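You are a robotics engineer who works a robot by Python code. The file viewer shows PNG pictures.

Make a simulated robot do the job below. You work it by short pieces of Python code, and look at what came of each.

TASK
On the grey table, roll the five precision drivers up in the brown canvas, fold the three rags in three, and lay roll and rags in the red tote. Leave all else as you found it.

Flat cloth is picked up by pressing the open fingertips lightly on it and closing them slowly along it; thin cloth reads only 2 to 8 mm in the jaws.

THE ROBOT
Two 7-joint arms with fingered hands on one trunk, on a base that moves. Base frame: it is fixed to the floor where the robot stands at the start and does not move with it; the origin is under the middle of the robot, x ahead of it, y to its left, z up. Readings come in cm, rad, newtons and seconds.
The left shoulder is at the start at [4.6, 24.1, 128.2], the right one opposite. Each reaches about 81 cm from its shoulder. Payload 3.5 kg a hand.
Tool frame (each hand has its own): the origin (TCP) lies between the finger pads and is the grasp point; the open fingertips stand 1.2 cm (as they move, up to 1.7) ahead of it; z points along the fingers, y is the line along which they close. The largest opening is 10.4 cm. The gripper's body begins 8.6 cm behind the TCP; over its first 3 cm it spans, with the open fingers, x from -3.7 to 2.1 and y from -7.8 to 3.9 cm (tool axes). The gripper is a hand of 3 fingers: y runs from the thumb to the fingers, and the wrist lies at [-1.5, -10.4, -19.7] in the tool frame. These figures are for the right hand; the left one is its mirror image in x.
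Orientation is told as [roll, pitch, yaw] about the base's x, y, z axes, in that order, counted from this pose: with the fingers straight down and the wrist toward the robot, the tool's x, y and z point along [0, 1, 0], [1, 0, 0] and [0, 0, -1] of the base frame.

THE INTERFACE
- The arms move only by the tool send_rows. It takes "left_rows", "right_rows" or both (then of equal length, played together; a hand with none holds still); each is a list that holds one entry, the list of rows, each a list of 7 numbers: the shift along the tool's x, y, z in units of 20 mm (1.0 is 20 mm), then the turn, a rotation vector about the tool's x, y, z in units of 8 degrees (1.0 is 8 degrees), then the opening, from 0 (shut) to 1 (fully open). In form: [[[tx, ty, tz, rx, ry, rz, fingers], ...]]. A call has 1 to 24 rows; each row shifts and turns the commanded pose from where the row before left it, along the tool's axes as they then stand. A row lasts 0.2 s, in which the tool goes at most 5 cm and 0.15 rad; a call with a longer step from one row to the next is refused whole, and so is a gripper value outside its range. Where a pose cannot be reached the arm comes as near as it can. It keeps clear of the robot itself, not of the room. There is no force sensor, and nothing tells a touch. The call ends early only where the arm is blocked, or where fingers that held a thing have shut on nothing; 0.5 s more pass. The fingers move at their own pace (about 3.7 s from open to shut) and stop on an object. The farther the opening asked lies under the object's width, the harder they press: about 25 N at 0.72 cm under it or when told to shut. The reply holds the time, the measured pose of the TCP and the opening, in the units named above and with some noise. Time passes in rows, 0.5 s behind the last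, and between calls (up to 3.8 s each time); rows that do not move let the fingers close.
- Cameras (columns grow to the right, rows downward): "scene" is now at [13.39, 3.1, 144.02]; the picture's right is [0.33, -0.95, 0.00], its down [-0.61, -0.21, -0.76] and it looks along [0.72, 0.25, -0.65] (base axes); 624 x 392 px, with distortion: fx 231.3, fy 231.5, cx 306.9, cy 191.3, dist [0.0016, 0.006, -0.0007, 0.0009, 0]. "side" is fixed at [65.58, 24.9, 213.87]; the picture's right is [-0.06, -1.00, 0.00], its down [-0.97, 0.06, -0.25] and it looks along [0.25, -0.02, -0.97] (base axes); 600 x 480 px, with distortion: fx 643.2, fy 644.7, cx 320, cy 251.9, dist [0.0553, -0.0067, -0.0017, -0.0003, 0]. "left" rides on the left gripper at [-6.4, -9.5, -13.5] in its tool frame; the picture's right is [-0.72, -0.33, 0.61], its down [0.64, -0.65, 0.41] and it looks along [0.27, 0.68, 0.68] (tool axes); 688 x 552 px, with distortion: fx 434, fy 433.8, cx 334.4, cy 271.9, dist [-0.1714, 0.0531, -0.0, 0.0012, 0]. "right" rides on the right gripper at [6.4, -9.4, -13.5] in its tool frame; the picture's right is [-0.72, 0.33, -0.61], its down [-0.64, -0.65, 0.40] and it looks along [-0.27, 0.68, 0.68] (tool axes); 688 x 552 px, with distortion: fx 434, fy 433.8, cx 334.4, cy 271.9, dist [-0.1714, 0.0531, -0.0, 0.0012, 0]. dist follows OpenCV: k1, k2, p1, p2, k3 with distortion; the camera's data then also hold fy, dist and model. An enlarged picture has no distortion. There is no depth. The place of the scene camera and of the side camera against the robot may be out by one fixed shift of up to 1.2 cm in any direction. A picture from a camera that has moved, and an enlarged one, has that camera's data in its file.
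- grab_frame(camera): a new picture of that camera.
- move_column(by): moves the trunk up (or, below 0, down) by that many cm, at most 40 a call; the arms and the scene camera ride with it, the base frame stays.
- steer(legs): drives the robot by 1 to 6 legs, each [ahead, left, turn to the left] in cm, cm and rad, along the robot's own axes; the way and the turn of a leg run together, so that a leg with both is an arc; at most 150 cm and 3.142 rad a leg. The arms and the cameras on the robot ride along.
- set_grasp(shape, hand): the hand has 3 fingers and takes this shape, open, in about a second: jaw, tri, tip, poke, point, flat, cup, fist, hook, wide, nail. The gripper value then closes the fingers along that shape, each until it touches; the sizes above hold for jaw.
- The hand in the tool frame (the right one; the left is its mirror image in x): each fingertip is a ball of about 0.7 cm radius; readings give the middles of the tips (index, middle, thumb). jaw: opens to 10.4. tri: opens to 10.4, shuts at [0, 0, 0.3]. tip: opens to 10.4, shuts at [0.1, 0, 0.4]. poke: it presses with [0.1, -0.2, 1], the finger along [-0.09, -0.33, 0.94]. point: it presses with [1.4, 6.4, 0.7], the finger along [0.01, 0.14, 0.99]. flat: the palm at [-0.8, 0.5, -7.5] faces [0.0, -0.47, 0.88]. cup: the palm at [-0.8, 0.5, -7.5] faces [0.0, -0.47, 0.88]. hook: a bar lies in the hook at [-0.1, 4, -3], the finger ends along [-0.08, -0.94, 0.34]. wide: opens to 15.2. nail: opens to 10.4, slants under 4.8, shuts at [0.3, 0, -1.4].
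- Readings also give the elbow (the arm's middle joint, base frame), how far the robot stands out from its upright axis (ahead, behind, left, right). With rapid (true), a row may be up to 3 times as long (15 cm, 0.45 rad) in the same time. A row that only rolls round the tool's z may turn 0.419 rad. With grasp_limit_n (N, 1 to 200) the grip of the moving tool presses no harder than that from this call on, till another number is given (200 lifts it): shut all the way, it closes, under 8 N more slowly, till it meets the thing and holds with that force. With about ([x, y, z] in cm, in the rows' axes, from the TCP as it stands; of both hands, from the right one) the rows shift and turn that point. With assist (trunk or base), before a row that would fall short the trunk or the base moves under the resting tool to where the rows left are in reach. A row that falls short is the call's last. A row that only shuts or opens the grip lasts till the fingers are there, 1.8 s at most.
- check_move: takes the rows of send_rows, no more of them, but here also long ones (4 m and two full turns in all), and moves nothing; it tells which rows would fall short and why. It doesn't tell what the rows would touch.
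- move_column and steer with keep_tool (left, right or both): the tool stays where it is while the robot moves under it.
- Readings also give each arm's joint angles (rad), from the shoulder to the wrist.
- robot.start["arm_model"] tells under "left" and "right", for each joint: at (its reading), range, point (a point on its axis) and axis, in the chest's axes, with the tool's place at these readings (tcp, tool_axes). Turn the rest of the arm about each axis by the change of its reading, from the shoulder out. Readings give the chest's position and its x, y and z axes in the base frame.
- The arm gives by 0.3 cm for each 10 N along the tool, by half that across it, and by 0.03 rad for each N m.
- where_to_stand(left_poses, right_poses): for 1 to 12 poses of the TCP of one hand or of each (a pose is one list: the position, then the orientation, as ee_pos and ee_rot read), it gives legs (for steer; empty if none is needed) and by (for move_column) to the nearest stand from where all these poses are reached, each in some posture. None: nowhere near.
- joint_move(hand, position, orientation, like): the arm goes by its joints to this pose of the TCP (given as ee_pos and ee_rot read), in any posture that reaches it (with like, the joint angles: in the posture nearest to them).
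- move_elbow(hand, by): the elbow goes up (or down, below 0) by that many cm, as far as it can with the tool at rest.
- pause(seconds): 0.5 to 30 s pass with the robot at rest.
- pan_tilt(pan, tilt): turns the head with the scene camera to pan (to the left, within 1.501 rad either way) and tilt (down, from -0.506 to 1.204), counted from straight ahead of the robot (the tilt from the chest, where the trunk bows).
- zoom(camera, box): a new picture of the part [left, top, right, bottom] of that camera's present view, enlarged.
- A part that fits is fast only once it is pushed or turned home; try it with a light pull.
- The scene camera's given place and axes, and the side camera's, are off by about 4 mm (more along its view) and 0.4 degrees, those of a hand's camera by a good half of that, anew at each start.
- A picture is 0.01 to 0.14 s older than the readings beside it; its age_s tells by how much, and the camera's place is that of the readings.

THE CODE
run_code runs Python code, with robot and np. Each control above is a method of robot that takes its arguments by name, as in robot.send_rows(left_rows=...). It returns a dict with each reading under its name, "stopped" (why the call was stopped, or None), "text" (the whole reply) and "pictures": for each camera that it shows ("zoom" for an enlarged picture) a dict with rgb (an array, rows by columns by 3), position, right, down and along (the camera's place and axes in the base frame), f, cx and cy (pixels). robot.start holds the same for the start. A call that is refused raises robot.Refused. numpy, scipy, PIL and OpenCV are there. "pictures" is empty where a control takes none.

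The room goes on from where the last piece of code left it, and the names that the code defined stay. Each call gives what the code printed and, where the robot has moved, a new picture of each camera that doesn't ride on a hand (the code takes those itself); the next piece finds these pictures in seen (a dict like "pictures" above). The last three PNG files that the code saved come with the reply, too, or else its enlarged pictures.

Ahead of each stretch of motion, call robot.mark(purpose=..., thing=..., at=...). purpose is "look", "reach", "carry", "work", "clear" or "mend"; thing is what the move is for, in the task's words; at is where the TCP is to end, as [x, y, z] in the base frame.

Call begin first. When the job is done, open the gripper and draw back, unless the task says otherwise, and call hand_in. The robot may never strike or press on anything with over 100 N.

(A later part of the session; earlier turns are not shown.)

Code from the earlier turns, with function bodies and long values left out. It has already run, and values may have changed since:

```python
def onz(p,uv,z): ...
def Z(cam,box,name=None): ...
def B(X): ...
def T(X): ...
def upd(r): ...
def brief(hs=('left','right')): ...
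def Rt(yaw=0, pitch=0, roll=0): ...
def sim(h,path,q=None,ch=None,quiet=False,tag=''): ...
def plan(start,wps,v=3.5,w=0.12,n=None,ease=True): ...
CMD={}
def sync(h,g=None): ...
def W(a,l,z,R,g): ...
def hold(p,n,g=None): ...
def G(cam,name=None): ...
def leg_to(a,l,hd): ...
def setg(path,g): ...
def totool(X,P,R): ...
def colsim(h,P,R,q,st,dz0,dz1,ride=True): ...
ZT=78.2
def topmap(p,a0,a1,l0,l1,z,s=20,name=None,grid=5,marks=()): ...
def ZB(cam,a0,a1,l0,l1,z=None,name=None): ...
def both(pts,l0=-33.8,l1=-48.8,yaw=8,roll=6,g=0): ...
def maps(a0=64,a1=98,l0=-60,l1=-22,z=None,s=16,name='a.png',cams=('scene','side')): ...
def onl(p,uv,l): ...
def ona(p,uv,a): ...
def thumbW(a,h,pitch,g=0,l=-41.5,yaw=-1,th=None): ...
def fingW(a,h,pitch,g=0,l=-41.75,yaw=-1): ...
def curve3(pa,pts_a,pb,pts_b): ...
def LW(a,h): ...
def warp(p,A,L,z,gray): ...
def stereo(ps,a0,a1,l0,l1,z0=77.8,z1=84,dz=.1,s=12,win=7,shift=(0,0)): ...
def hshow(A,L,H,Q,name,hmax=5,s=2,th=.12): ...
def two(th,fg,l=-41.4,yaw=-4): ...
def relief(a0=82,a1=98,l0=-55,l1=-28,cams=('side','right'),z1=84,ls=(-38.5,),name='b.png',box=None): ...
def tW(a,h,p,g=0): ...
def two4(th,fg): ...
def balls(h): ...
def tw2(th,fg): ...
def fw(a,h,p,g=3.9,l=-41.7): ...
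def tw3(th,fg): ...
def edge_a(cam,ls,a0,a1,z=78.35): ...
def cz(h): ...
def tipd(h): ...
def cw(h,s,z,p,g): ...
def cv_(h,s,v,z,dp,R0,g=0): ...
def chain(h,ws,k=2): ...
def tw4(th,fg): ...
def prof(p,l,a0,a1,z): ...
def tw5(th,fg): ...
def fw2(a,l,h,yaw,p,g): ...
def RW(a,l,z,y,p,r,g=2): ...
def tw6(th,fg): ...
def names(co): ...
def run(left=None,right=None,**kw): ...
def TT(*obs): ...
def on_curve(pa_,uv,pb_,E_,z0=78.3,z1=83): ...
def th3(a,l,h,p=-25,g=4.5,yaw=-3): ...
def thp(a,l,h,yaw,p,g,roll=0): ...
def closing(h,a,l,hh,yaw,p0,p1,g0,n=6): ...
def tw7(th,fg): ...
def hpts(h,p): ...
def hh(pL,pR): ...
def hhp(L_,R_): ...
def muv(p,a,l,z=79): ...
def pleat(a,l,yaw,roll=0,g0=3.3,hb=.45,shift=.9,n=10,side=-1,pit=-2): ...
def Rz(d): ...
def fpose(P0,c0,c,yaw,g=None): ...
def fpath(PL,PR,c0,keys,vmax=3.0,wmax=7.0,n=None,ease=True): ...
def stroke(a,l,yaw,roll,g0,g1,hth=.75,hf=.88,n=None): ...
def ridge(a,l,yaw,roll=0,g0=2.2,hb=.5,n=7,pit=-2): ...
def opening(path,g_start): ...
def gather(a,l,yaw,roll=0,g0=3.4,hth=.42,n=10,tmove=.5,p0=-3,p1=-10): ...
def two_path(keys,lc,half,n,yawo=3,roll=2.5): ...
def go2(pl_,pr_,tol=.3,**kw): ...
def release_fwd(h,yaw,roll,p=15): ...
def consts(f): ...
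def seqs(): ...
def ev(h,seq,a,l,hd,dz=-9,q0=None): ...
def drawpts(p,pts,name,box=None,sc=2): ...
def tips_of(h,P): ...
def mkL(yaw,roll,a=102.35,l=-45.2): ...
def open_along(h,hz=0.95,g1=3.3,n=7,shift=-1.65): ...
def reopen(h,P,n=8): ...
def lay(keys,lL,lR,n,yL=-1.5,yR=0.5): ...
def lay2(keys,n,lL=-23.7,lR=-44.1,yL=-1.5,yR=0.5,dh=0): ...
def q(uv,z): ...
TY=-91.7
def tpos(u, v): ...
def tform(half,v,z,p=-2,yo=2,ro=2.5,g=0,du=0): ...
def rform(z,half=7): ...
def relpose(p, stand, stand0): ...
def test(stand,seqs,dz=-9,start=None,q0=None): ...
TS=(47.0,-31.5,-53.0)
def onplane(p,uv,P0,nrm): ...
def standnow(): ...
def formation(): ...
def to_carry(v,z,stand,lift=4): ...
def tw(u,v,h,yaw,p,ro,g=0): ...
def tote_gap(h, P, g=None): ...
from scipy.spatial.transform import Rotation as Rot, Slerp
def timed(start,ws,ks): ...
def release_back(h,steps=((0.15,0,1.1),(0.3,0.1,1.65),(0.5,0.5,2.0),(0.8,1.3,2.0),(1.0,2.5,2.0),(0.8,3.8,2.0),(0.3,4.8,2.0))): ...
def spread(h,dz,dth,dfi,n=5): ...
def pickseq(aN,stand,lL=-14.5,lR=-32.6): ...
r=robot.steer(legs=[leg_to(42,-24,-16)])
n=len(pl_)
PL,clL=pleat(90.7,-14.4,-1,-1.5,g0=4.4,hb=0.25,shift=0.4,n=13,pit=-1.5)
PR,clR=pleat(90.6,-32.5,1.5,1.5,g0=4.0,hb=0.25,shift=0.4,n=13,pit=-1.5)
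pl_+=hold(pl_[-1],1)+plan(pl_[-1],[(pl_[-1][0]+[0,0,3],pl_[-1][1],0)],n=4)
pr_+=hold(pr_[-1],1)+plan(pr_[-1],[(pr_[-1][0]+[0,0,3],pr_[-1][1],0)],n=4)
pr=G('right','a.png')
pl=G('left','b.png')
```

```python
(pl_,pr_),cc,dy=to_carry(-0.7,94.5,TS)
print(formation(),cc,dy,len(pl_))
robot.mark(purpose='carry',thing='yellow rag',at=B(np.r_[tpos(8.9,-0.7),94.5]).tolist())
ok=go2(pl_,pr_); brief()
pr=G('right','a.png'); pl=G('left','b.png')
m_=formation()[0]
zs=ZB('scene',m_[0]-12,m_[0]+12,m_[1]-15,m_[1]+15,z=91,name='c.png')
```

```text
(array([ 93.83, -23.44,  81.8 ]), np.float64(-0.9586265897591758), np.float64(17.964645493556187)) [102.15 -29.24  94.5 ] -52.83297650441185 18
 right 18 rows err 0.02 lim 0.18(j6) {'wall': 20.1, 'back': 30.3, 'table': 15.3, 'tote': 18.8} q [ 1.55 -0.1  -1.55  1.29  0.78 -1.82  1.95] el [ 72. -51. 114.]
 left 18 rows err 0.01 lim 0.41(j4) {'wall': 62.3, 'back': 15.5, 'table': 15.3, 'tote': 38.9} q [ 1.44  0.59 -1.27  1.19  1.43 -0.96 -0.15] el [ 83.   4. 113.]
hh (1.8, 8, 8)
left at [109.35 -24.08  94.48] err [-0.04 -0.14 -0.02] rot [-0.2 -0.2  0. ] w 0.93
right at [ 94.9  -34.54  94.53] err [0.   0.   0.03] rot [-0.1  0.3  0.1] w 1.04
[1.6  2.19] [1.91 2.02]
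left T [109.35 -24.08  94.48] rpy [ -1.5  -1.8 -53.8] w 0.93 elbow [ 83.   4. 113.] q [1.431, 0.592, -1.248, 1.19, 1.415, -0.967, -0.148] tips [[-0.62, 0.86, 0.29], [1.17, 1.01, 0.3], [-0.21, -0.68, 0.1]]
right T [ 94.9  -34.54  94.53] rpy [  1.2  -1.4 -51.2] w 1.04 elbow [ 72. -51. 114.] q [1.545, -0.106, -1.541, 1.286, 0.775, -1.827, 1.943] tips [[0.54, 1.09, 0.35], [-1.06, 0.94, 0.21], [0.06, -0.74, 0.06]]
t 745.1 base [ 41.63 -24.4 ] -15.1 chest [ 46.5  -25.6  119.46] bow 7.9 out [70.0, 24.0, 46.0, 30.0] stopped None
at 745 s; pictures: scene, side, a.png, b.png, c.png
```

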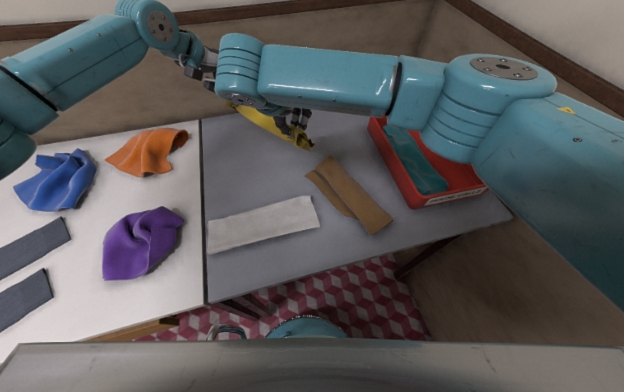

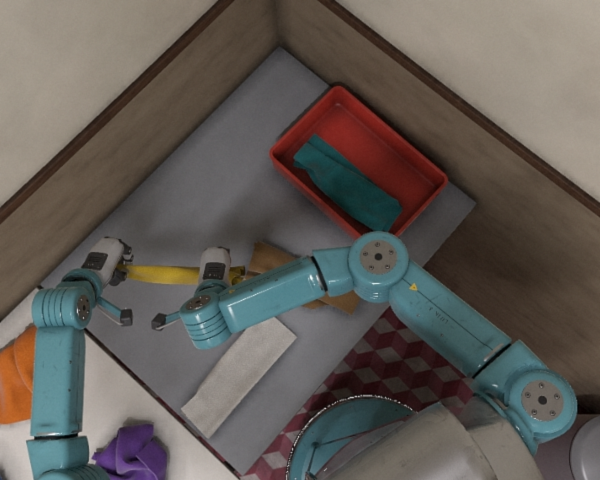

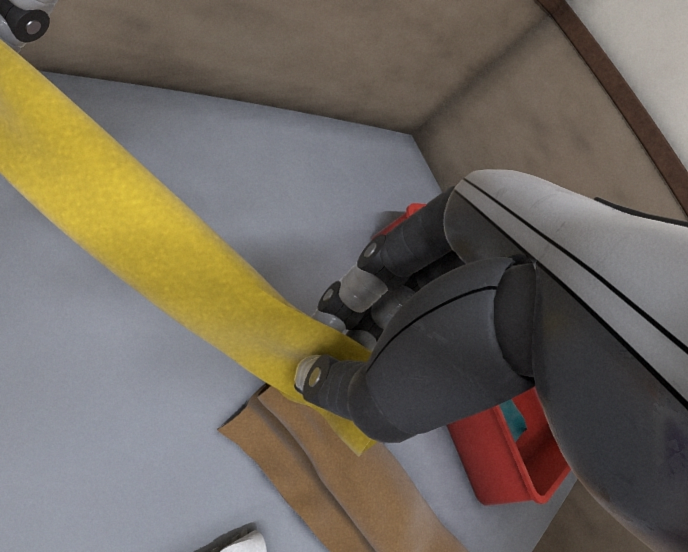

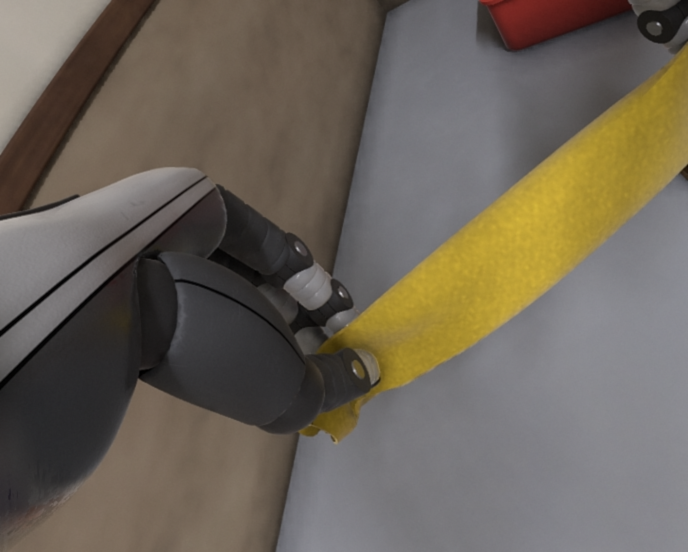

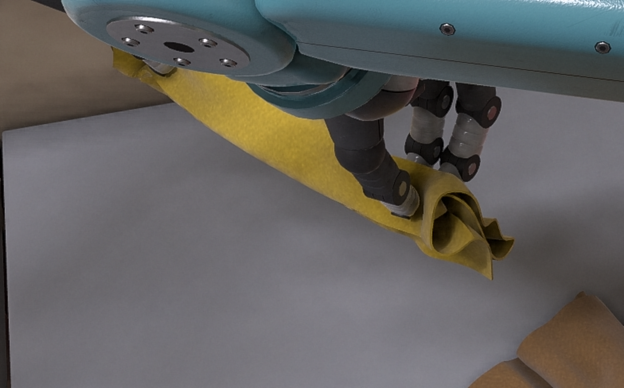

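```python
robot.mark(purpose='carry',thing='yellow rag',at=B(np.r_[tpos(8.9,-0.7),94.5]).tolist())
r=robot.steer(legs=[leg_to(*TS)]); upd(r); sync('left',0); sync('right',0); brief(); print(tipd('left'),tipd('right'),formation())
pl=G('left','b.png'); pr=G('right','a.png')
zs=ZB('scene',74,96,-82,-62,z=91,name='c.png')
```

```text
left T [101.34 -71.78  94.49] rpy [ -1.6  -1.6 -90.8] w 0.93 elbow [ 98. -34. 113.] q [1.431, 0.59, -1.248, 1.187, 1.417, -0.97, -0.15] tips [[-0.62, 0.86, 0.29], [1.17, 1.01, 0.3], [-0.21, -0.68, 0.1]]
right T [ 83.47 -71.48  94.52] rpy [  1.2  -1.4 -88.2] w 0.96 elbow [ 55. -71. 114.] q [1.545, -0.105, -1.541, 1.286, 0.775, -1.826, 1.943] tips [[0.54, 1.09, 0.35], [-1.06, 0.94, 0.21], [0.03, -0.62, 0.17]]
t 747.4 base [ 47.03 -31.26] -52.2 chest [ 50.23 -35.16 119.47] bow 7.8 out [70.0, 24.0, 46.0, 30.0] stopped None
[1.6  2.19] [1.79 1.9 ] (array([ 92.4 , -71.63,  94.5 ]), np.float64(-90.95257364080042), np.float64(17.863986117325553))
at 748 s; pictures: scene, side, b.png, a.png, c.png
```

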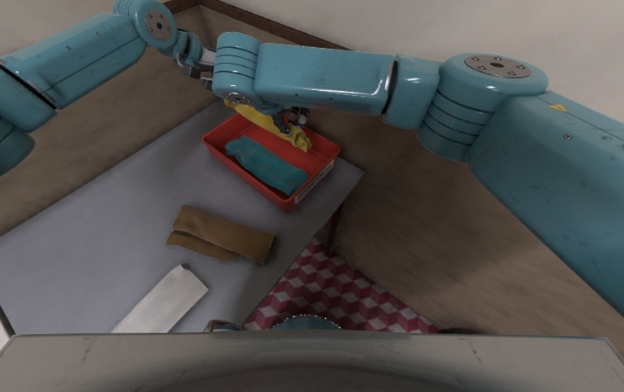

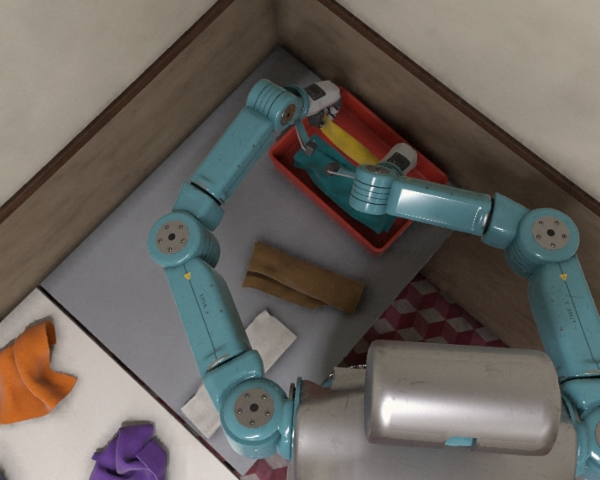

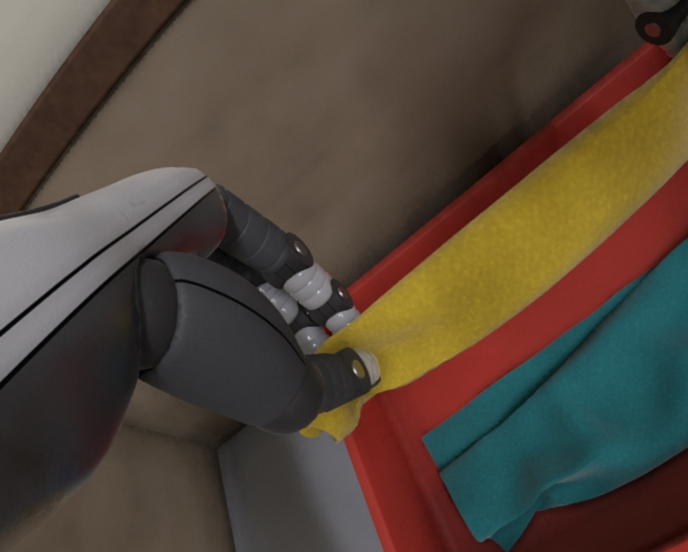

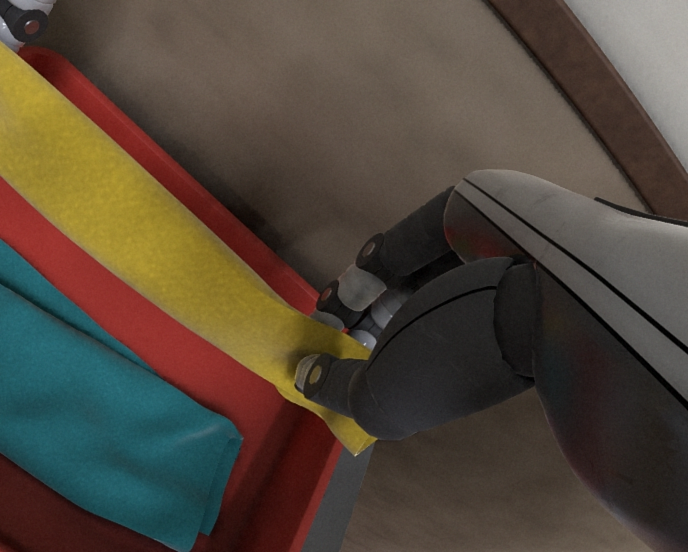

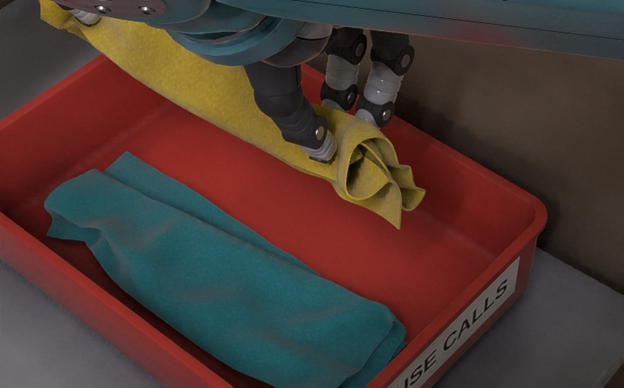

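```python
FZ=79.2
keys=[(-1.0,9),(-0.9,4.6),(0.2,3.2),(1.6,2.4),(2.6,1.9)]
wl=[tw(0.5+8.93,v,h,0.5,-2,-1.5) for v,h in keys]; wr=[tw(0.5-8.93,v,h,3,-2,1.5) for v,h in keys]
ks=[4,3,2,2,2]
pl_=timed(CMD['left'],wl,ks); pr_=timed(CMD['right'],wr,ks)
def open_thumb(P,g0=0.9,g1=3.6,n=5,dz=0.0,keep=0.75):
    y=P[1][:,1].copy(); y[2]=0; y/=np.linalg.norm(y)
    return [(P[0]-y*keep*(g1-g0)/2*i/n+[0,0,dz*i/n],P[1],g0+(g1-g0)*i/n) for i in range(1,n+1)]
oL=open_thumb(pl_[-1],dz=0.2); oR=open_thumb(pr_[-1],dz=0.2)
uL=plan(oL[-1],[(oL[-1][0]+[0,0,2],oL[-1][1],3.6),(oL[-1][0]+[0,-0.3,5],oL[-1][1],3.6)],n=4)
uR=plan(oR[-1],[(oR[-1][0]+[0,0,2],oR[-1][1],3.6),(oR[-1][0]+[0,-0.3,5],oR[-1][1],3.6)],n=4)
print([tote_gap('left',p) for p in pl_+oL+uL]); print([tote_gap('right',p) for p in pr_+oR+uR])
robot.mark(purpose='carry',thing='yellow rag',at=B(pl_[-1][0]).tolist())
go2(pl_,pr_); brief()
pl=G('left','b.png'); pr=G('right','a.png')
maps(73,111,-86,-57,z=79.5,s=22,name='m.png',cams=('side',))
```

```text
[7.8, 6.4, 5.2, 4.1, 3.5, 3.4, 3.3, 3.3, 3.3, 3.3, 3.3, 3.3, 3.0, 2.5, 2.2, 1.9, 1.6, 1.2, 1.6, 2.1, 3.1, 3.4]
[8.3, 7.0, 5.8, 4.9, 4.4, 4.3, 4.2, 4.1, 4.1, 4.1, 4.0, 3.4, 2.9, 2.4, 2.1, 1.8, 1.5, 1.2, 1.5, 2.1, 3.1, 3.8]
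 right 13 rows err 0.02 lim 0.20(j2) {'wall': 7.9, 'back': 34.5, 'table': 13.9, 'tote': 6.9} q [ 1.31 -0.2  -1.71  1.09  0.62 -1.63  2.06] el [ 56. -67. 108.]
 left 13 rows err 0.01 lim 0.87(j2) {'wall': 15.3, 'back': 17.4, 'table': 13.9, 'tote': 6.9} q [ 1.19  0.57 -1.27  1.08  1.41 -0.72 -0.31] el [ 96. -32. 107.]
hh (1.6, 8, 8)
left at [101.28 -69.6   81.08] err [-0.02 -0.12 -0.02] rot [-0.  -0.1 -0.2] w 0.93
right at [ 83.42 -69.05  81.08] err [-0.03 -0.1  -0.02] rot [-0.1 -0.2 -0.1] w 0.96
[1.6  2.19] [1.79 1.9 ]
left T [101.28 -69.6   81.08] rpy [ -1.4  -2.  -91.4] w 0.93 elbow [ 96. -32. 107.] q [1.194, 0.571, -1.267, 1.082, 1.407, -0.726, -0.311] tips [[-0.62, 0.86, 0.29], [1.17, 1.01, 0.3], [-0.21, -0.68, 0.1]]
right T [ 83.42 -69.05  81.08] rpy [  1.7  -2.1 -88.8] w 0.96 elbow [ 55. -67. 107.] q [1.283, -0.197, -1.676, 1.093, 0.576, -1.646, 2.039] tips [[0.54, 1.09, 0.35], [-1.06, 0.94, 0.21], [0.03, -0.62, 0.17]]
t 751.0 base [ 47.04 -31.28] -52.2 chest [ 50.23 -35.24 119.42] bow 7.9 out [69.0, 24.0, 45.0, 30.0] stopped None
at 751 s; pictures: scene, side, b.png, a.png, m.png
```

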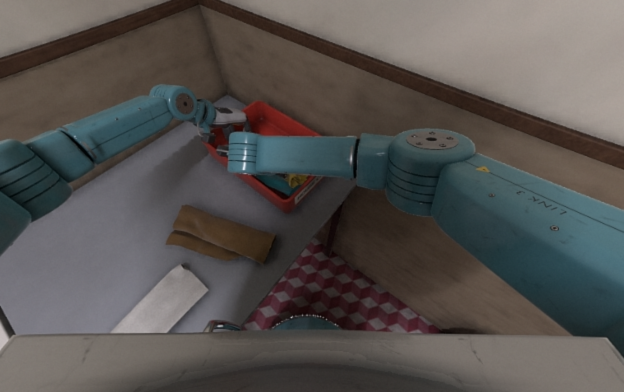

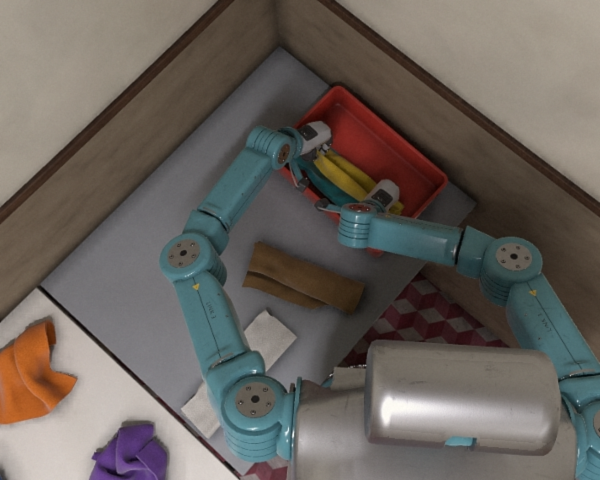

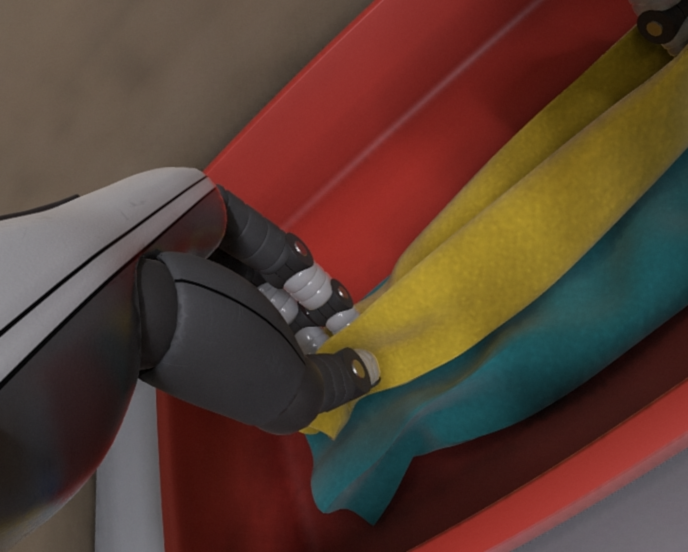

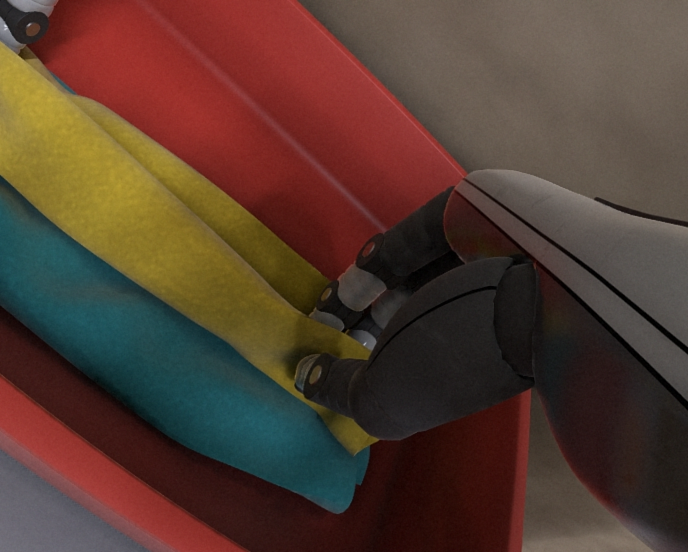

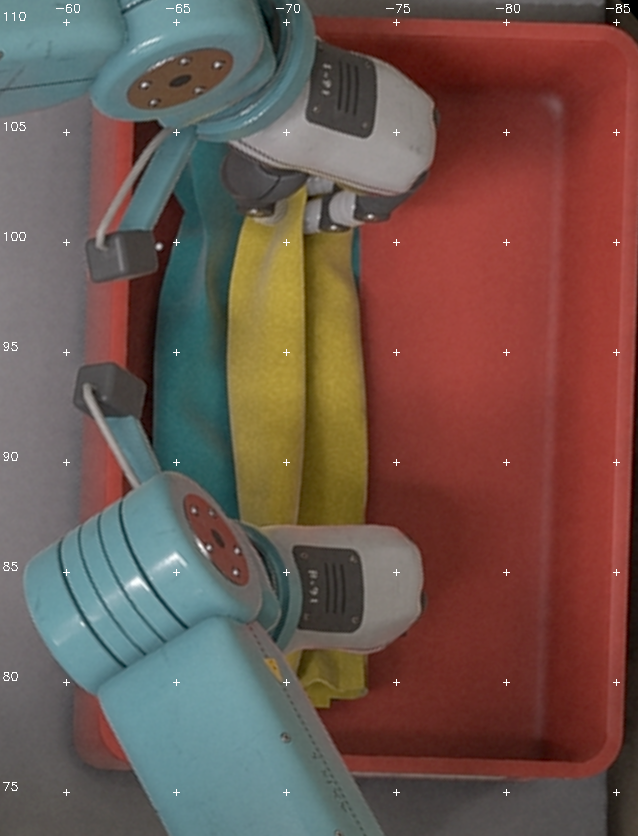

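```python
robot.mark(purpose='clear',thing='yellow rag',at=B(uL[-1][0]).tolist())
go2(oL+uL,oR+uR); brief()
pl=G('left','b.png'); pr=G('right','a.png')
maps(73,111,-86,-57,z=79.8,s=22,name='m.png',cams=('side',))
```

```text
right 9 rows err 0.01 lim 0.19(j2) {'wall': 10.6, 'back': 34.5, 'table': 13.9, 'tote': 6.9} q [ 1.36 -0.18 -1.61  1.22  0.63 -1.77  2.03] el [ 56. -68. 109.]
 left 9 rows err 0.01 lim 0.99(j2) {'wall': 19.1, 'back': 17.4, 'table': 13.9, 'tote': 6.9} q [ 1.26  0.66 -1.26  1.24  1.38 -0.81 -0.19] el [ 98. -31. 109.]
hh (1.7, 8, 8)
left at [101.32 -68.75  86.35] err [-0.    0.02  0.05] rot [-0.  -0.1 -0.2] w 3.4
right at [ 83.4  -68.22  86.32] err [-0.03  0.02  0.02] rot [-0.1 -0.1 -0.1] w 3.4
[5.06 5.2 ] [5.18 5.26]
left T [101.32 -68.75  86.35] rpy [ -1.4  -2.  -91.4] w 3.4 elbow [ 98. -30. 109.] q [1.255, 0.658, -1.244, 1.244, 1.372, -0.824, -0.199] tips [[-0.62, 2.4, 0.41], [1.11, 2.45, 0.4], [-0.03, -2.62, 0.31]]
right T [ 83.4  -68.22  86.32] rpy [  1.6  -2.1 -88.8] w 3.4 elbow [ 56. -68. 109.] q [1.353, -0.175, -1.597, 1.223, 0.607, -1.78, 2.025] tips [[0.56, 2.55, 0.44], [-1.06, 2.54, 0.43], [0.07, -2.6, 0.3]]
t 754.0 base [ 47.04 -31.28] -52.2 chest [ 50.23 -35.22 119.42] bow 7.9 out [69.0, 24.0, 48.0, 30.0] stopped None
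at 754 s; pictures: scene, side, b.png, a.png, m.png
```

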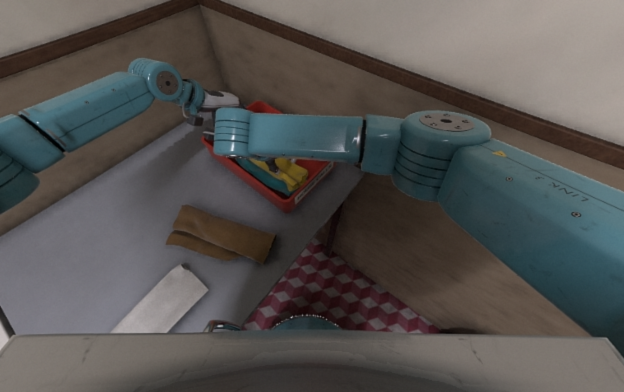

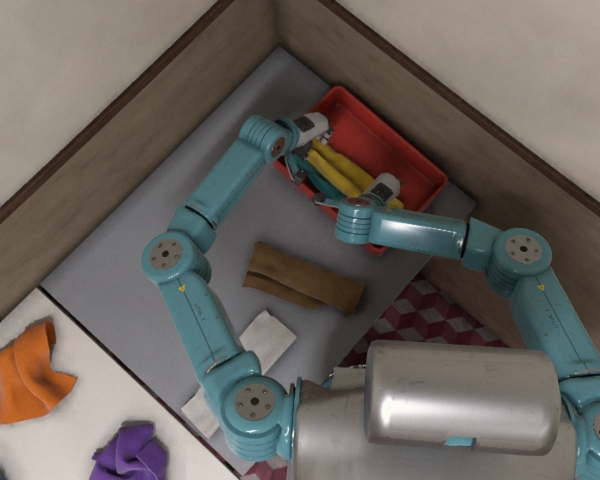

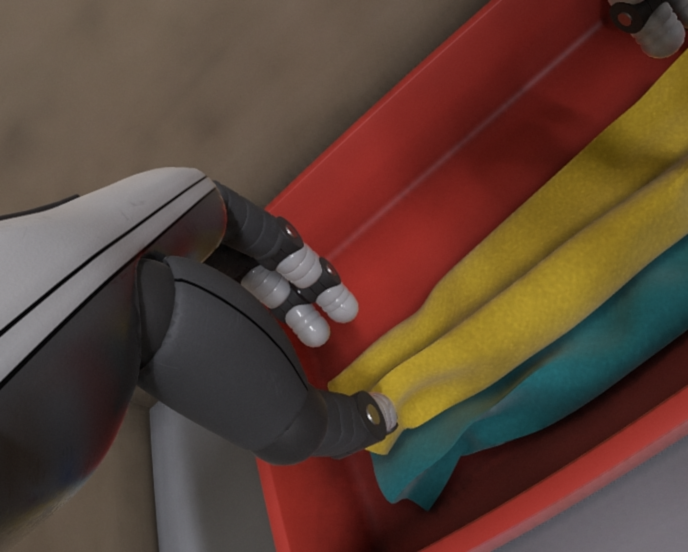

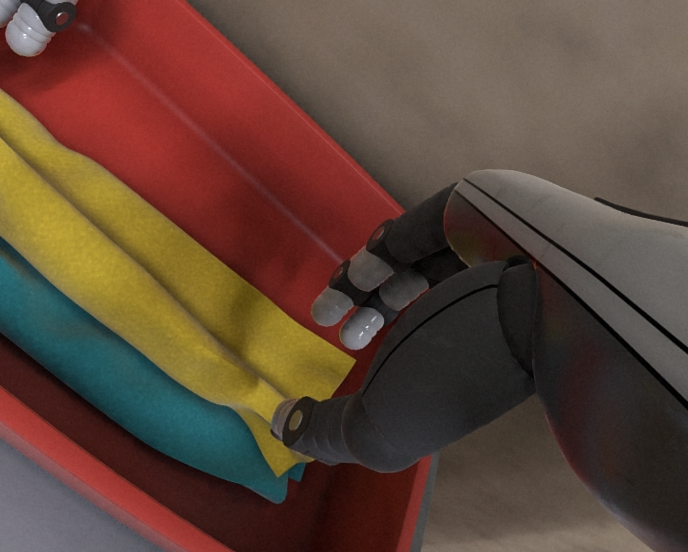

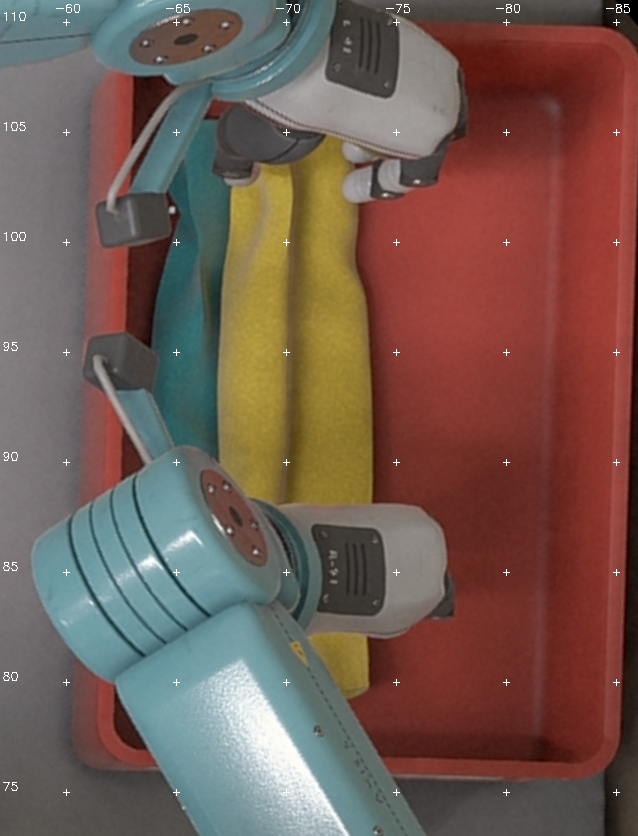

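```python
zl=Z('left',[310,280,550,500],'a.png'); zr=Z('right',[130,270,380,510],'b.png')
for z in (79.5,80.2):
    print(z,'L near',[np.round(T(onz(pl,uv,z))[:2],1).tolist() for uv in [(385,455),(405,430),(450,408),(500,380)]],'far',[np.round(T(onz(pl,uv,z))[:2],1).tolist() for uv in [(329,387),(380,342),(420,312)]])
    print(z,'R near',[np.round(T(onz(pr,uv,z))[:2],1).tolist() for uv in [(278,478),(235,410),(200,398),(140,355)]],'far',[np.round(T(onz(pr,uv,z))[:2],1).tolist() for uv in [(356,360),(290,320),(240,278)]])
zs=ZB('scene',76,92,-78,-62,z=81,name='c.png')
```

```text
79.5 L near [[104.7, -67.5], [103.0, -68.0], [100.4, -67.5], [97.6, -67.2]] far [[106.2, -73.1], [102.0, -73.3], [99.0, -73.2]]
79.5 R near [[79.8, -65.7], [83.5, -67.3], [85.3, -66.8], [88.8, -66.7]] far [[78.0, -74.9], [83.2, -74.1], [87.2, -74.1]]
80.2 L near [[104.3, -67.2], [102.8, -67.6], [100.2, -67.2], [97.5, -66.9]] far [[105.8, -72.6], [101.7, -72.8], [98.9, -72.7]]
80.2 R near [[80.1, -65.4], [83.7, -67.0], [85.4, -66.5], [88.9, -66.4]] far [[78.4, -74.4], [83.5, -73.5], [87.2, -73.5]]
at 754 s; pictures: a.png, b.png, c.png
```

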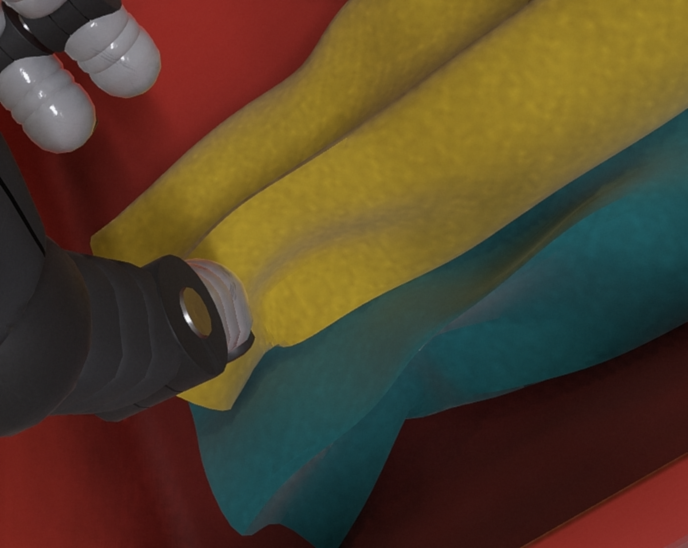

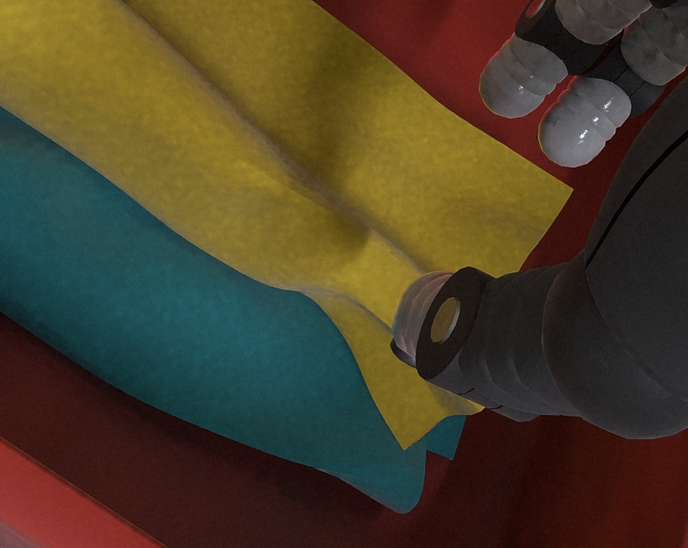

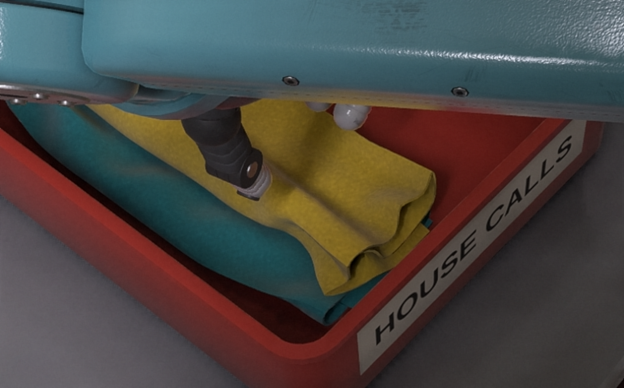

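```python
def fanch(F,yaw,p,ro,g):
    R=Rt(yaw,p,ro); return (np.array(F,float)-R@np.array([0,g/2+0.75,0.4]),R,g)
def spread2(h,F,yaw,ro,keys):
    return [fanch(F,yaw,p,ro,g) for p,g in keys]
keys=[(14,2.1),(9,2.4),(4.5,2.6),(0.5,2.85),(-1,3.3),(-1,3.8),(-1,4.3),(-1,4.8),(-1,5.1),(-1,5.1)]
FL=[100.0,-72.3,79.47]; FR=[84.9,-72.0,79.47]
sL=spread2('left',FL,TY-6,-3,keys); sR=spread2('right',FR,TY+7,3,keys)
def approach(h,P,n=7,up=2.2):
    return plan(CMD[h],[(P[0]+[0,0,up],P[1],P[2]),P],n=n)
pl_=approach('left',sL[0])+sL[1:]; pr_=approach('right',sR[0])+sR[1:]
print([tote_gap('left',p) for p in pl_]); print([tote_gap('right',p) for p in pr_])
print([np.round(tips_of('left',p)[2],1).tolist() for p in sL[::2]]); print([np.round(tips_of('right',p)[2],1).tolist() for p in sR[::2]])
sim('left',pl_); sim('right',pr_); print(hhp(pl_,pr_))
```

```text
[3.6, 3.7, 3.9, 4.0, 4.0, 3.9, 3.8, 3.7, 3.6, 3.1, 2.6, 2.3, 1.9, 1.6, 1.4, 1.4]
[4.2, 4.7, 5.1, 5.2, 5.2, 5.1, 5.0, 4.4, 3.8, 3.2, 2.8, 2.4, 2.1, 1.7, 1.5, 1.5]
[[100.5, -68.9, 80.5], [100.6, -68.3, 79.9], [100.7, -67.5, 79.5], [100.8, -66.6, 79.5], [100.9, -65.8, 79.5]]
[[84.6, -68.6, 80.5], [84.5, -67.9, 79.9], [84.4, -67.2, 79.5], [84.4, -66.2, 79.5], [84.3, -65.4, 79.5]]
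 left 16 rows err 0.02 lim 0.52(j4) {'wall': 13.0, 'back': 16.6, 'table': 12.7, 'tote': 5.7} q [ 1.16  0.53 -1.2   0.99  1.52 -0.8  -0.55] el [ 95. -33. 106.]
 right 16 rows err 0.02 lim 0.20(j2) {'wall': 9.2, 'back': 33.9, 'table': 12.7, 'tote': 5.7} q [ 1.25 -0.2  -1.66  1.06  0.53 -1.56  1.98] el [ 55. -67. 106.]
(1.0, 8, 8)
at 754 s; pictures: none, as the robot has not moved
```

```python
robot.mark(purpose='work',thing='yellow rag',at=B(sL[-1][0]).tolist())
go2(pl_,pr_); print(balls('left'),balls('right'))
robot.mark(purpose='clear',thing='yellow rag',at=B(sL[-1][0]+[0,-0.8,6.5]).tolist())
uL=plan(CMD['left'],[(CMD['left'][0]+[0,0,1.8],CMD['left'][1],5.1),(CMD['left'][0]+[0.6,-0.8,6.5],CMD['left'][1],4.4)],n=4)
uR=plan(CMD['right'],[(CMD['right'][0]+[0,0,1.8],CMD['right'][1],5.1),(CMD['right'][0]+[-0.8,-0.8,6.5],CMD['right'][1],4.4)],n=4)
go2(uL,uR); brief()
pl=G('left','b.png'); pr=G('right','a.png')
maps(73,111,-86,-57,z=79.6,s=22,name='m.png',cams=('side',))
```

```text
right 16 rows err 0.02 lim 0.20(j2) {'wall': 9.2, 'back': 33.9, 'table': 12.7, 'tote': 5.7} q [ 1.25 -0.2  -1.66  1.06  0.53 -1.56  1.98] el [ 55. -67. 106.]
 left 16 rows err 0.02 lim 0.52(j4) {'wall': 13.0, 'back': 16.6, 'table': 12.7, 'tote': 5.7} q [ 1.16  0.53 -1.2   0.99  1.52 -0.8  -0.55] el [ 95. -33. 106.]
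hh (1.0, 8, 8)
left at [100.43 -69.06  79.86] err [-0.03 -0.04  0.05] rot [ 0. -0. -0.] w 5.51
right at [ 84.59 -68.75  79.87] err [ 0.02 -0.04  0.06] rot [ 0.  -0.1 -0. ] w 5.07
[6.93 7.22] [6.22 6.68]
[[99.37, -72.26, 1.33], [101.03, -72.71, 1.36], [100.87, -65.49, 1.34]] [[85.5, -71.7, 1.31], [83.89, -72.26, 1.32], [84.31, -65.59, 1.28]]
 right 4 rows err 0.02 lim 0.21(j2) {'wall': 9.4, 'back': 34.5, 'table': 13.9, 'tote': 6.9} q [ 1.35 -0.12 -1.58  1.26  0.59 -1.71  1.96] el [ 54. -69. 109.]
 left 4 rows err 0.02 lim 0.95(j2) {'wall': 18.0, 'back': 16.0, 'table': 13.9, 'tote': 6.9} q [ 1.27  0.57 -1.22  1.08  1.52 -0.9  -0.45] el [ 97. -33. 109.]
hh (2.3, 8, 8)
left at [101.01 -69.77  86.34] err [-0.05  0.06  0.03] rot [ 0. -0. -0.] w 4.33
right at [ 83.74 -69.5   86.34] err [-0.03  0.01  0.03] rot [ 0.1 -0.1 -0. ] w 4.29
[5.82 5.94] [5.98 5.93]
left T [101.01 -69.77  86.34] rpy [ -3.   -1.  -97.7] w 4.33 elbow [ 97. -33. 109.] q [1.267, 0.574, -1.199, 1.086, 1.508, -0.906, -0.44] tips [[-0.55, 2.89, 0.43], [1.12, 2.92, 0.43], [-0.03, -2.91, 0.31]]
right T [ 83.74 -69.5   86.34] rpy [  3.1  -0.9 -84.7] w 4.29 elbow [ 54. -70. 109.] q [1.354, -0.113, -1.583, 1.269, 0.595, -1.707, 1.963] tips [[0.63, 2.95, 0.48], [-1.06, 2.83, 0.4], [0.04, -3.0, 0.3]]
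t 759.1 base [ 47.04 -31.28] -52.2 chest [ 50.23 -35.21 119.45] bow 7.9 out [69.0, 24.0, 45.0, 30.0] stopped None
at 759 s; pictures: scene, side, b.png, a.png, m.png
```

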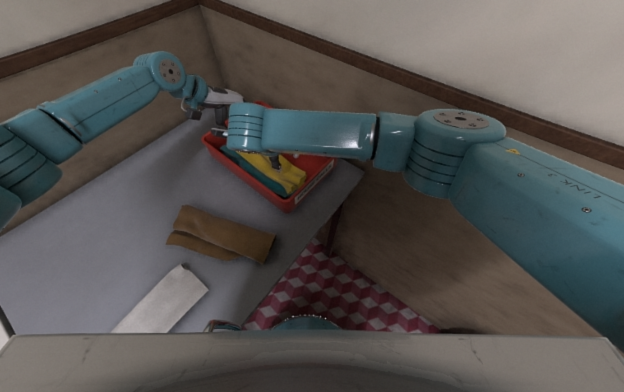

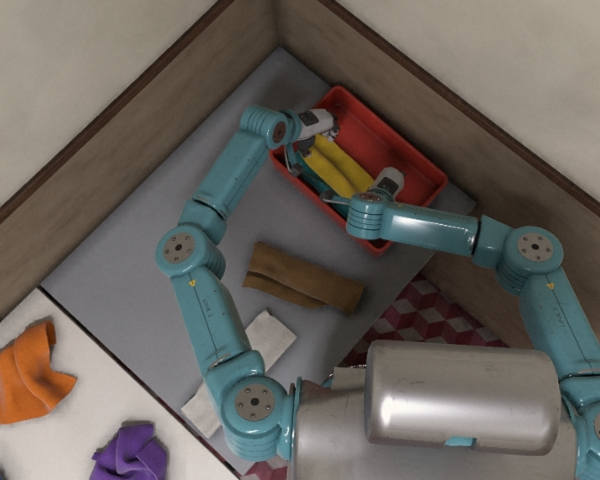

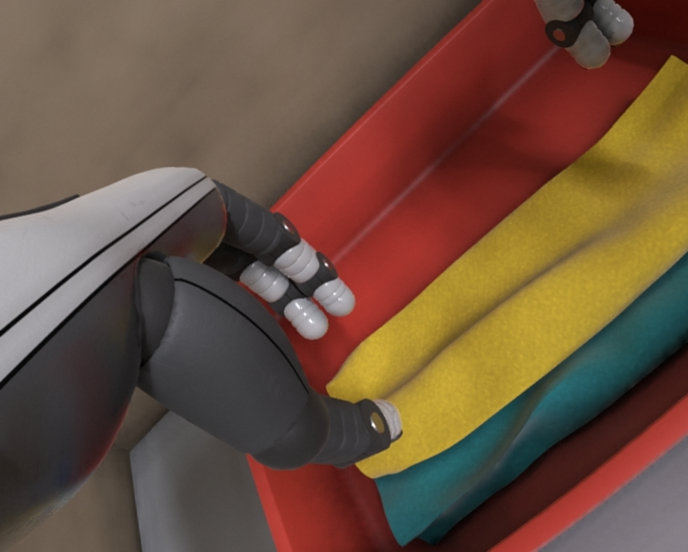

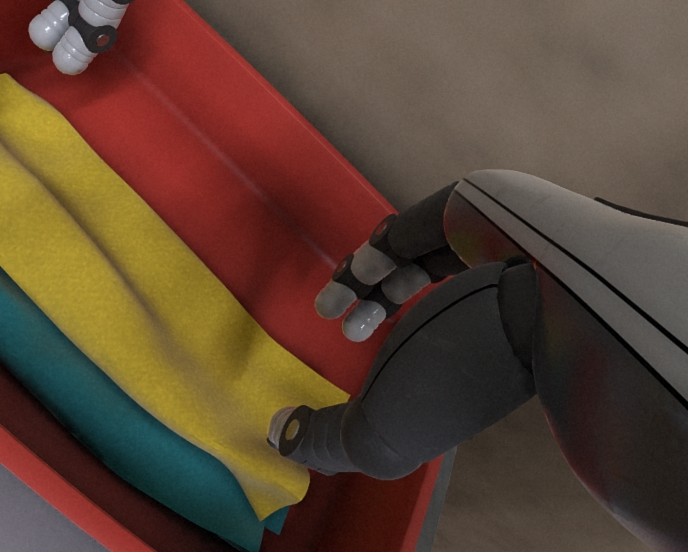

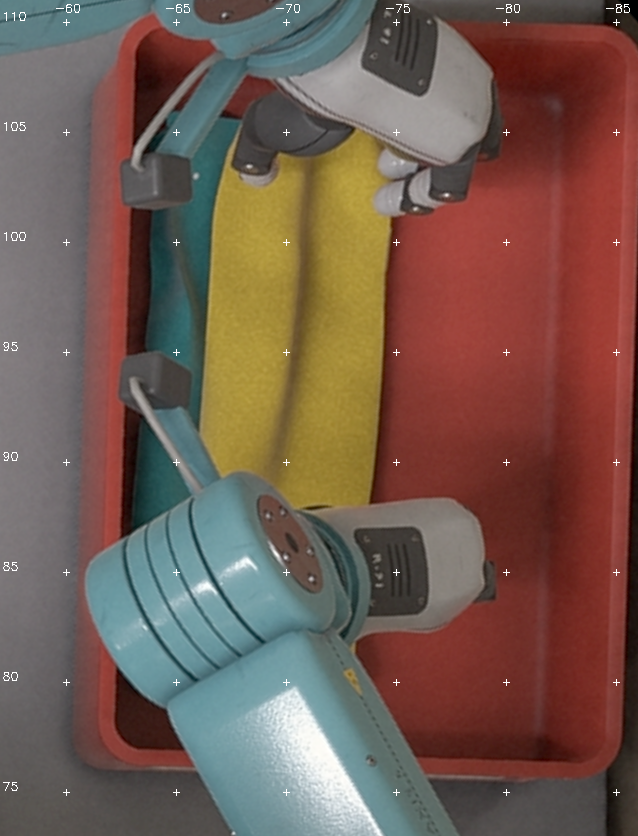

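```python
G('side','a.png'); G('scene','b.png'); brief()
maps(64,112,-88,-6,z=ZT+.8,s=11,name='c.png',cams=('side',))
print(CMD['left'],CMD['right'],FZ)
```

```text
left T [101.01 -69.77  86.34] rpy [ -3.   -1.  -97.7] w 4.33 elbow [ 97. -33. 109.] q [1.267, 0.574, -1.199, 1.086, 1.508, -0.906, -0.44] tips [[-0.55, 2.89, 0.43], [1.12, 2.92, 0.43], [-0.03, -2.91, 0.31]]
right T [ 83.74 -69.5   86.34] rpy [  3.1  -0.9 -84.7] w 4.29 elbow [ 54. -70. 109.] q [1.354, -0.113, -1.583, 1.269, 0.595, -1.707, 1.963] tips [[0.63, 2.95, 0.48], [-1.06, 2.83, 0.4], [0.04, -3.0, 0.3]]
t 759.1 base [ 47.04 -31.28] -52.2 chest [ 50.23 -35.21 119.45] bow 7.9 out [69.0, 24.0, 45.0, 30.0] stopped None
(array([101.06, -69.83,  86.31]), array([[ 0.99, -0.13, -0.05],
       [-0.13, -0.99, -0.01],
       [-0.05,  0.02, -1.  ]]), np.float64(4.4)) (array([ 83.77, -69.51,  86.31]), array([[ 0.99,  0.09,  0.05],
       [ 0.09, -1.  , -0.01],
       [ 0.05,  0.02, -1.  ]]), np.float64(4.4)) 79.2
at 759 s; pictures: a.png, b.png, c.png
```

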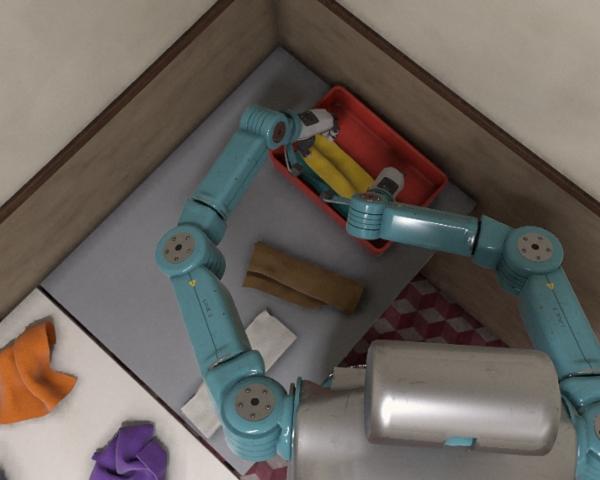

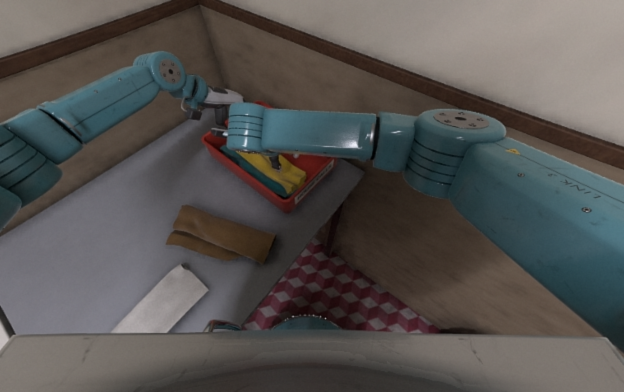

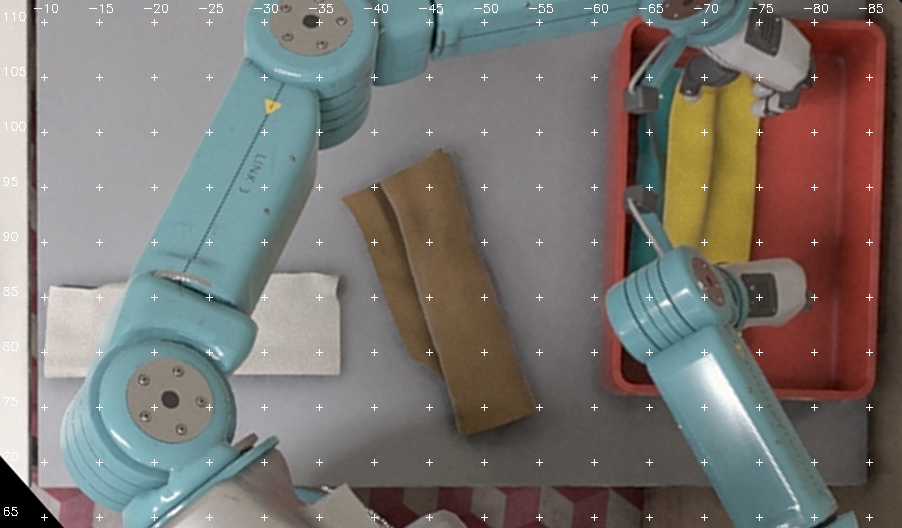

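```python
G('left','a.png'); G('right','b.png'); ZB('side',74,112,-86,-58,z=80,name='c.png')
```

```text
at 759 s; pictures: a.png, b.png, c.png
```

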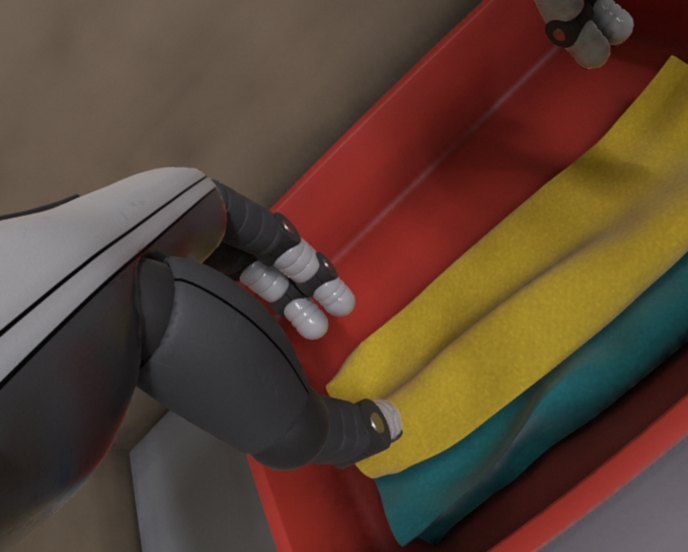

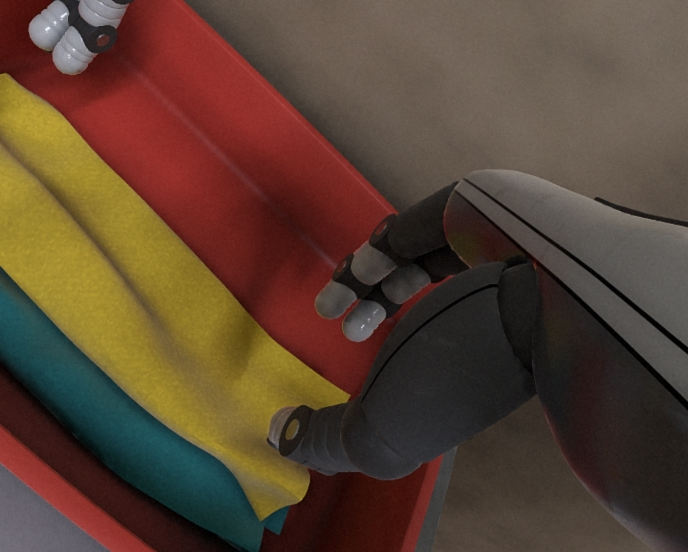

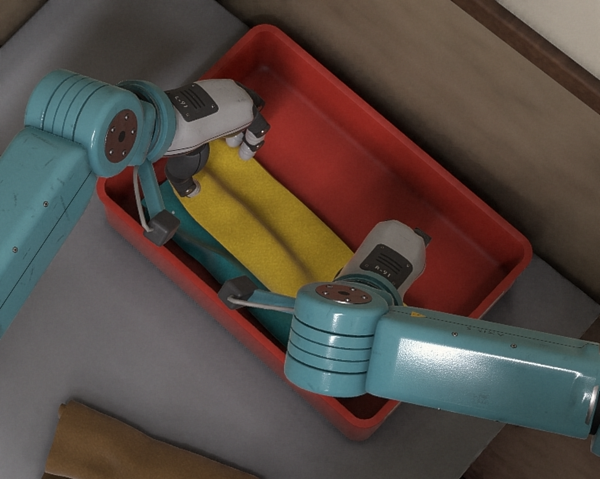

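```python
WS=(34,-22,-16)
now=standnow(); print(now)
gl0,_=pleat(78.9,-14.4,-1,-1.5,g0=4.2,hb=.25,shift=.4,n=13,pit=-1.5)
gr0,_=pleat(78.9,-32.5,1,1.5,g0=4.2,hb=.25,shift=.4,n=13,pit=-1.5)
print(gl0[0],gr0[0],hh(gl0,gr0))
up=lambda P,z:(np.array([P[0][0],P[0][1],z]),P[1],P[2])
tl=relpose(up(gl0,90.5),WS,now); tr=relpose(up(gr0,90.5),WS,now)
print(tl[0],tr[0])
c0,fy,sp=formation(); print(c0,fy,sp)
cc=(tl[0]+tr[0])/2; dy=(now[2]-WS[2])-fy
keys=[(c0[0],c0[1],c0[2],0),(c0[0]+0.06*(cc[0]-c0[0]),c0[1]+0.06*(cc[1]-c0[1]),90,0.08*dy),(cc[0],cc[1],90.5,dy)]
pl,pr=fpath(CMD['left'],CMD['right'],c0,keys,vmax=2.8,wmax=6)
# blend into exact target poses
def blend(path,tgt):
    n=len(path); dp=tgt[0]-path[-1][0]; dr=Rot.from_matrix(path[-1][1].T@tgt[1]).as_rotvec(); dg=tgt[2]-path[-1][2]
    out=[]
    for i,p in enumerate(path):
        s=(i+1)/n; s=s*s*(3-2*s)
        out.append((p[0]+dp*s,p[1]@Rot.from_rotvec(dr*s).as_matrix(),p[2]+dg*s))
    return out
pl=blend(pl,tl); pr=blend(pr,tr)
print(len(pl),hhp(pl,pr))
ql,_,_,_=sim('left',pl); qr,_,_,_=sim('right',pr)
print([ (tote_gap('left',a),tote_gap('right',b)) for a,b in zip(pl,pr)][:8])
```

```text
(np.float64(47.03674308452914), np.float64(-31.282403999692864), np.float64(-52.219268218648374))
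[ 81.68 -14.45  78.8 ] [ 81.68 -32.45  78.8 ] (1.7, 8, 8)
[ 89.96 -53.36  90.5 ] [ 79.33 -67.89  90.5 ]
[ 92.42 -69.67  86.31] -91.04886358160601 17.292929579455887
14 (1.7, 8, 8)
 left 14 rows err 0.01 lim 0.16(j4) {'wall': 18.2, 'back': 16.2, 'table': 20.0, 'tote': 13.0} q [ 1.08  0.9  -1.26  2.35  0.49 -1.68  1.55] el [ 98. -22. 108.]
 right 14 rows err 0.01 lim 0.26(j6) {'wall': 0.8, 'back': 35.4, 'table': 20.0, 'tote': 13.0} q [ 1.48  0.29 -1.63  1.84  0.67 -1.32  1.38] el [ 46. -78. 112.]
[(3.6, 4.4), (5.1, 5.2), (5.2, 5.4), (4.7, 5.2), (4.4, 5.0), (4.4, 4.8), (4.5, 4.7), (4.5, 4.6)]
at 759 s; pictures: none, as the robot has not moved
```

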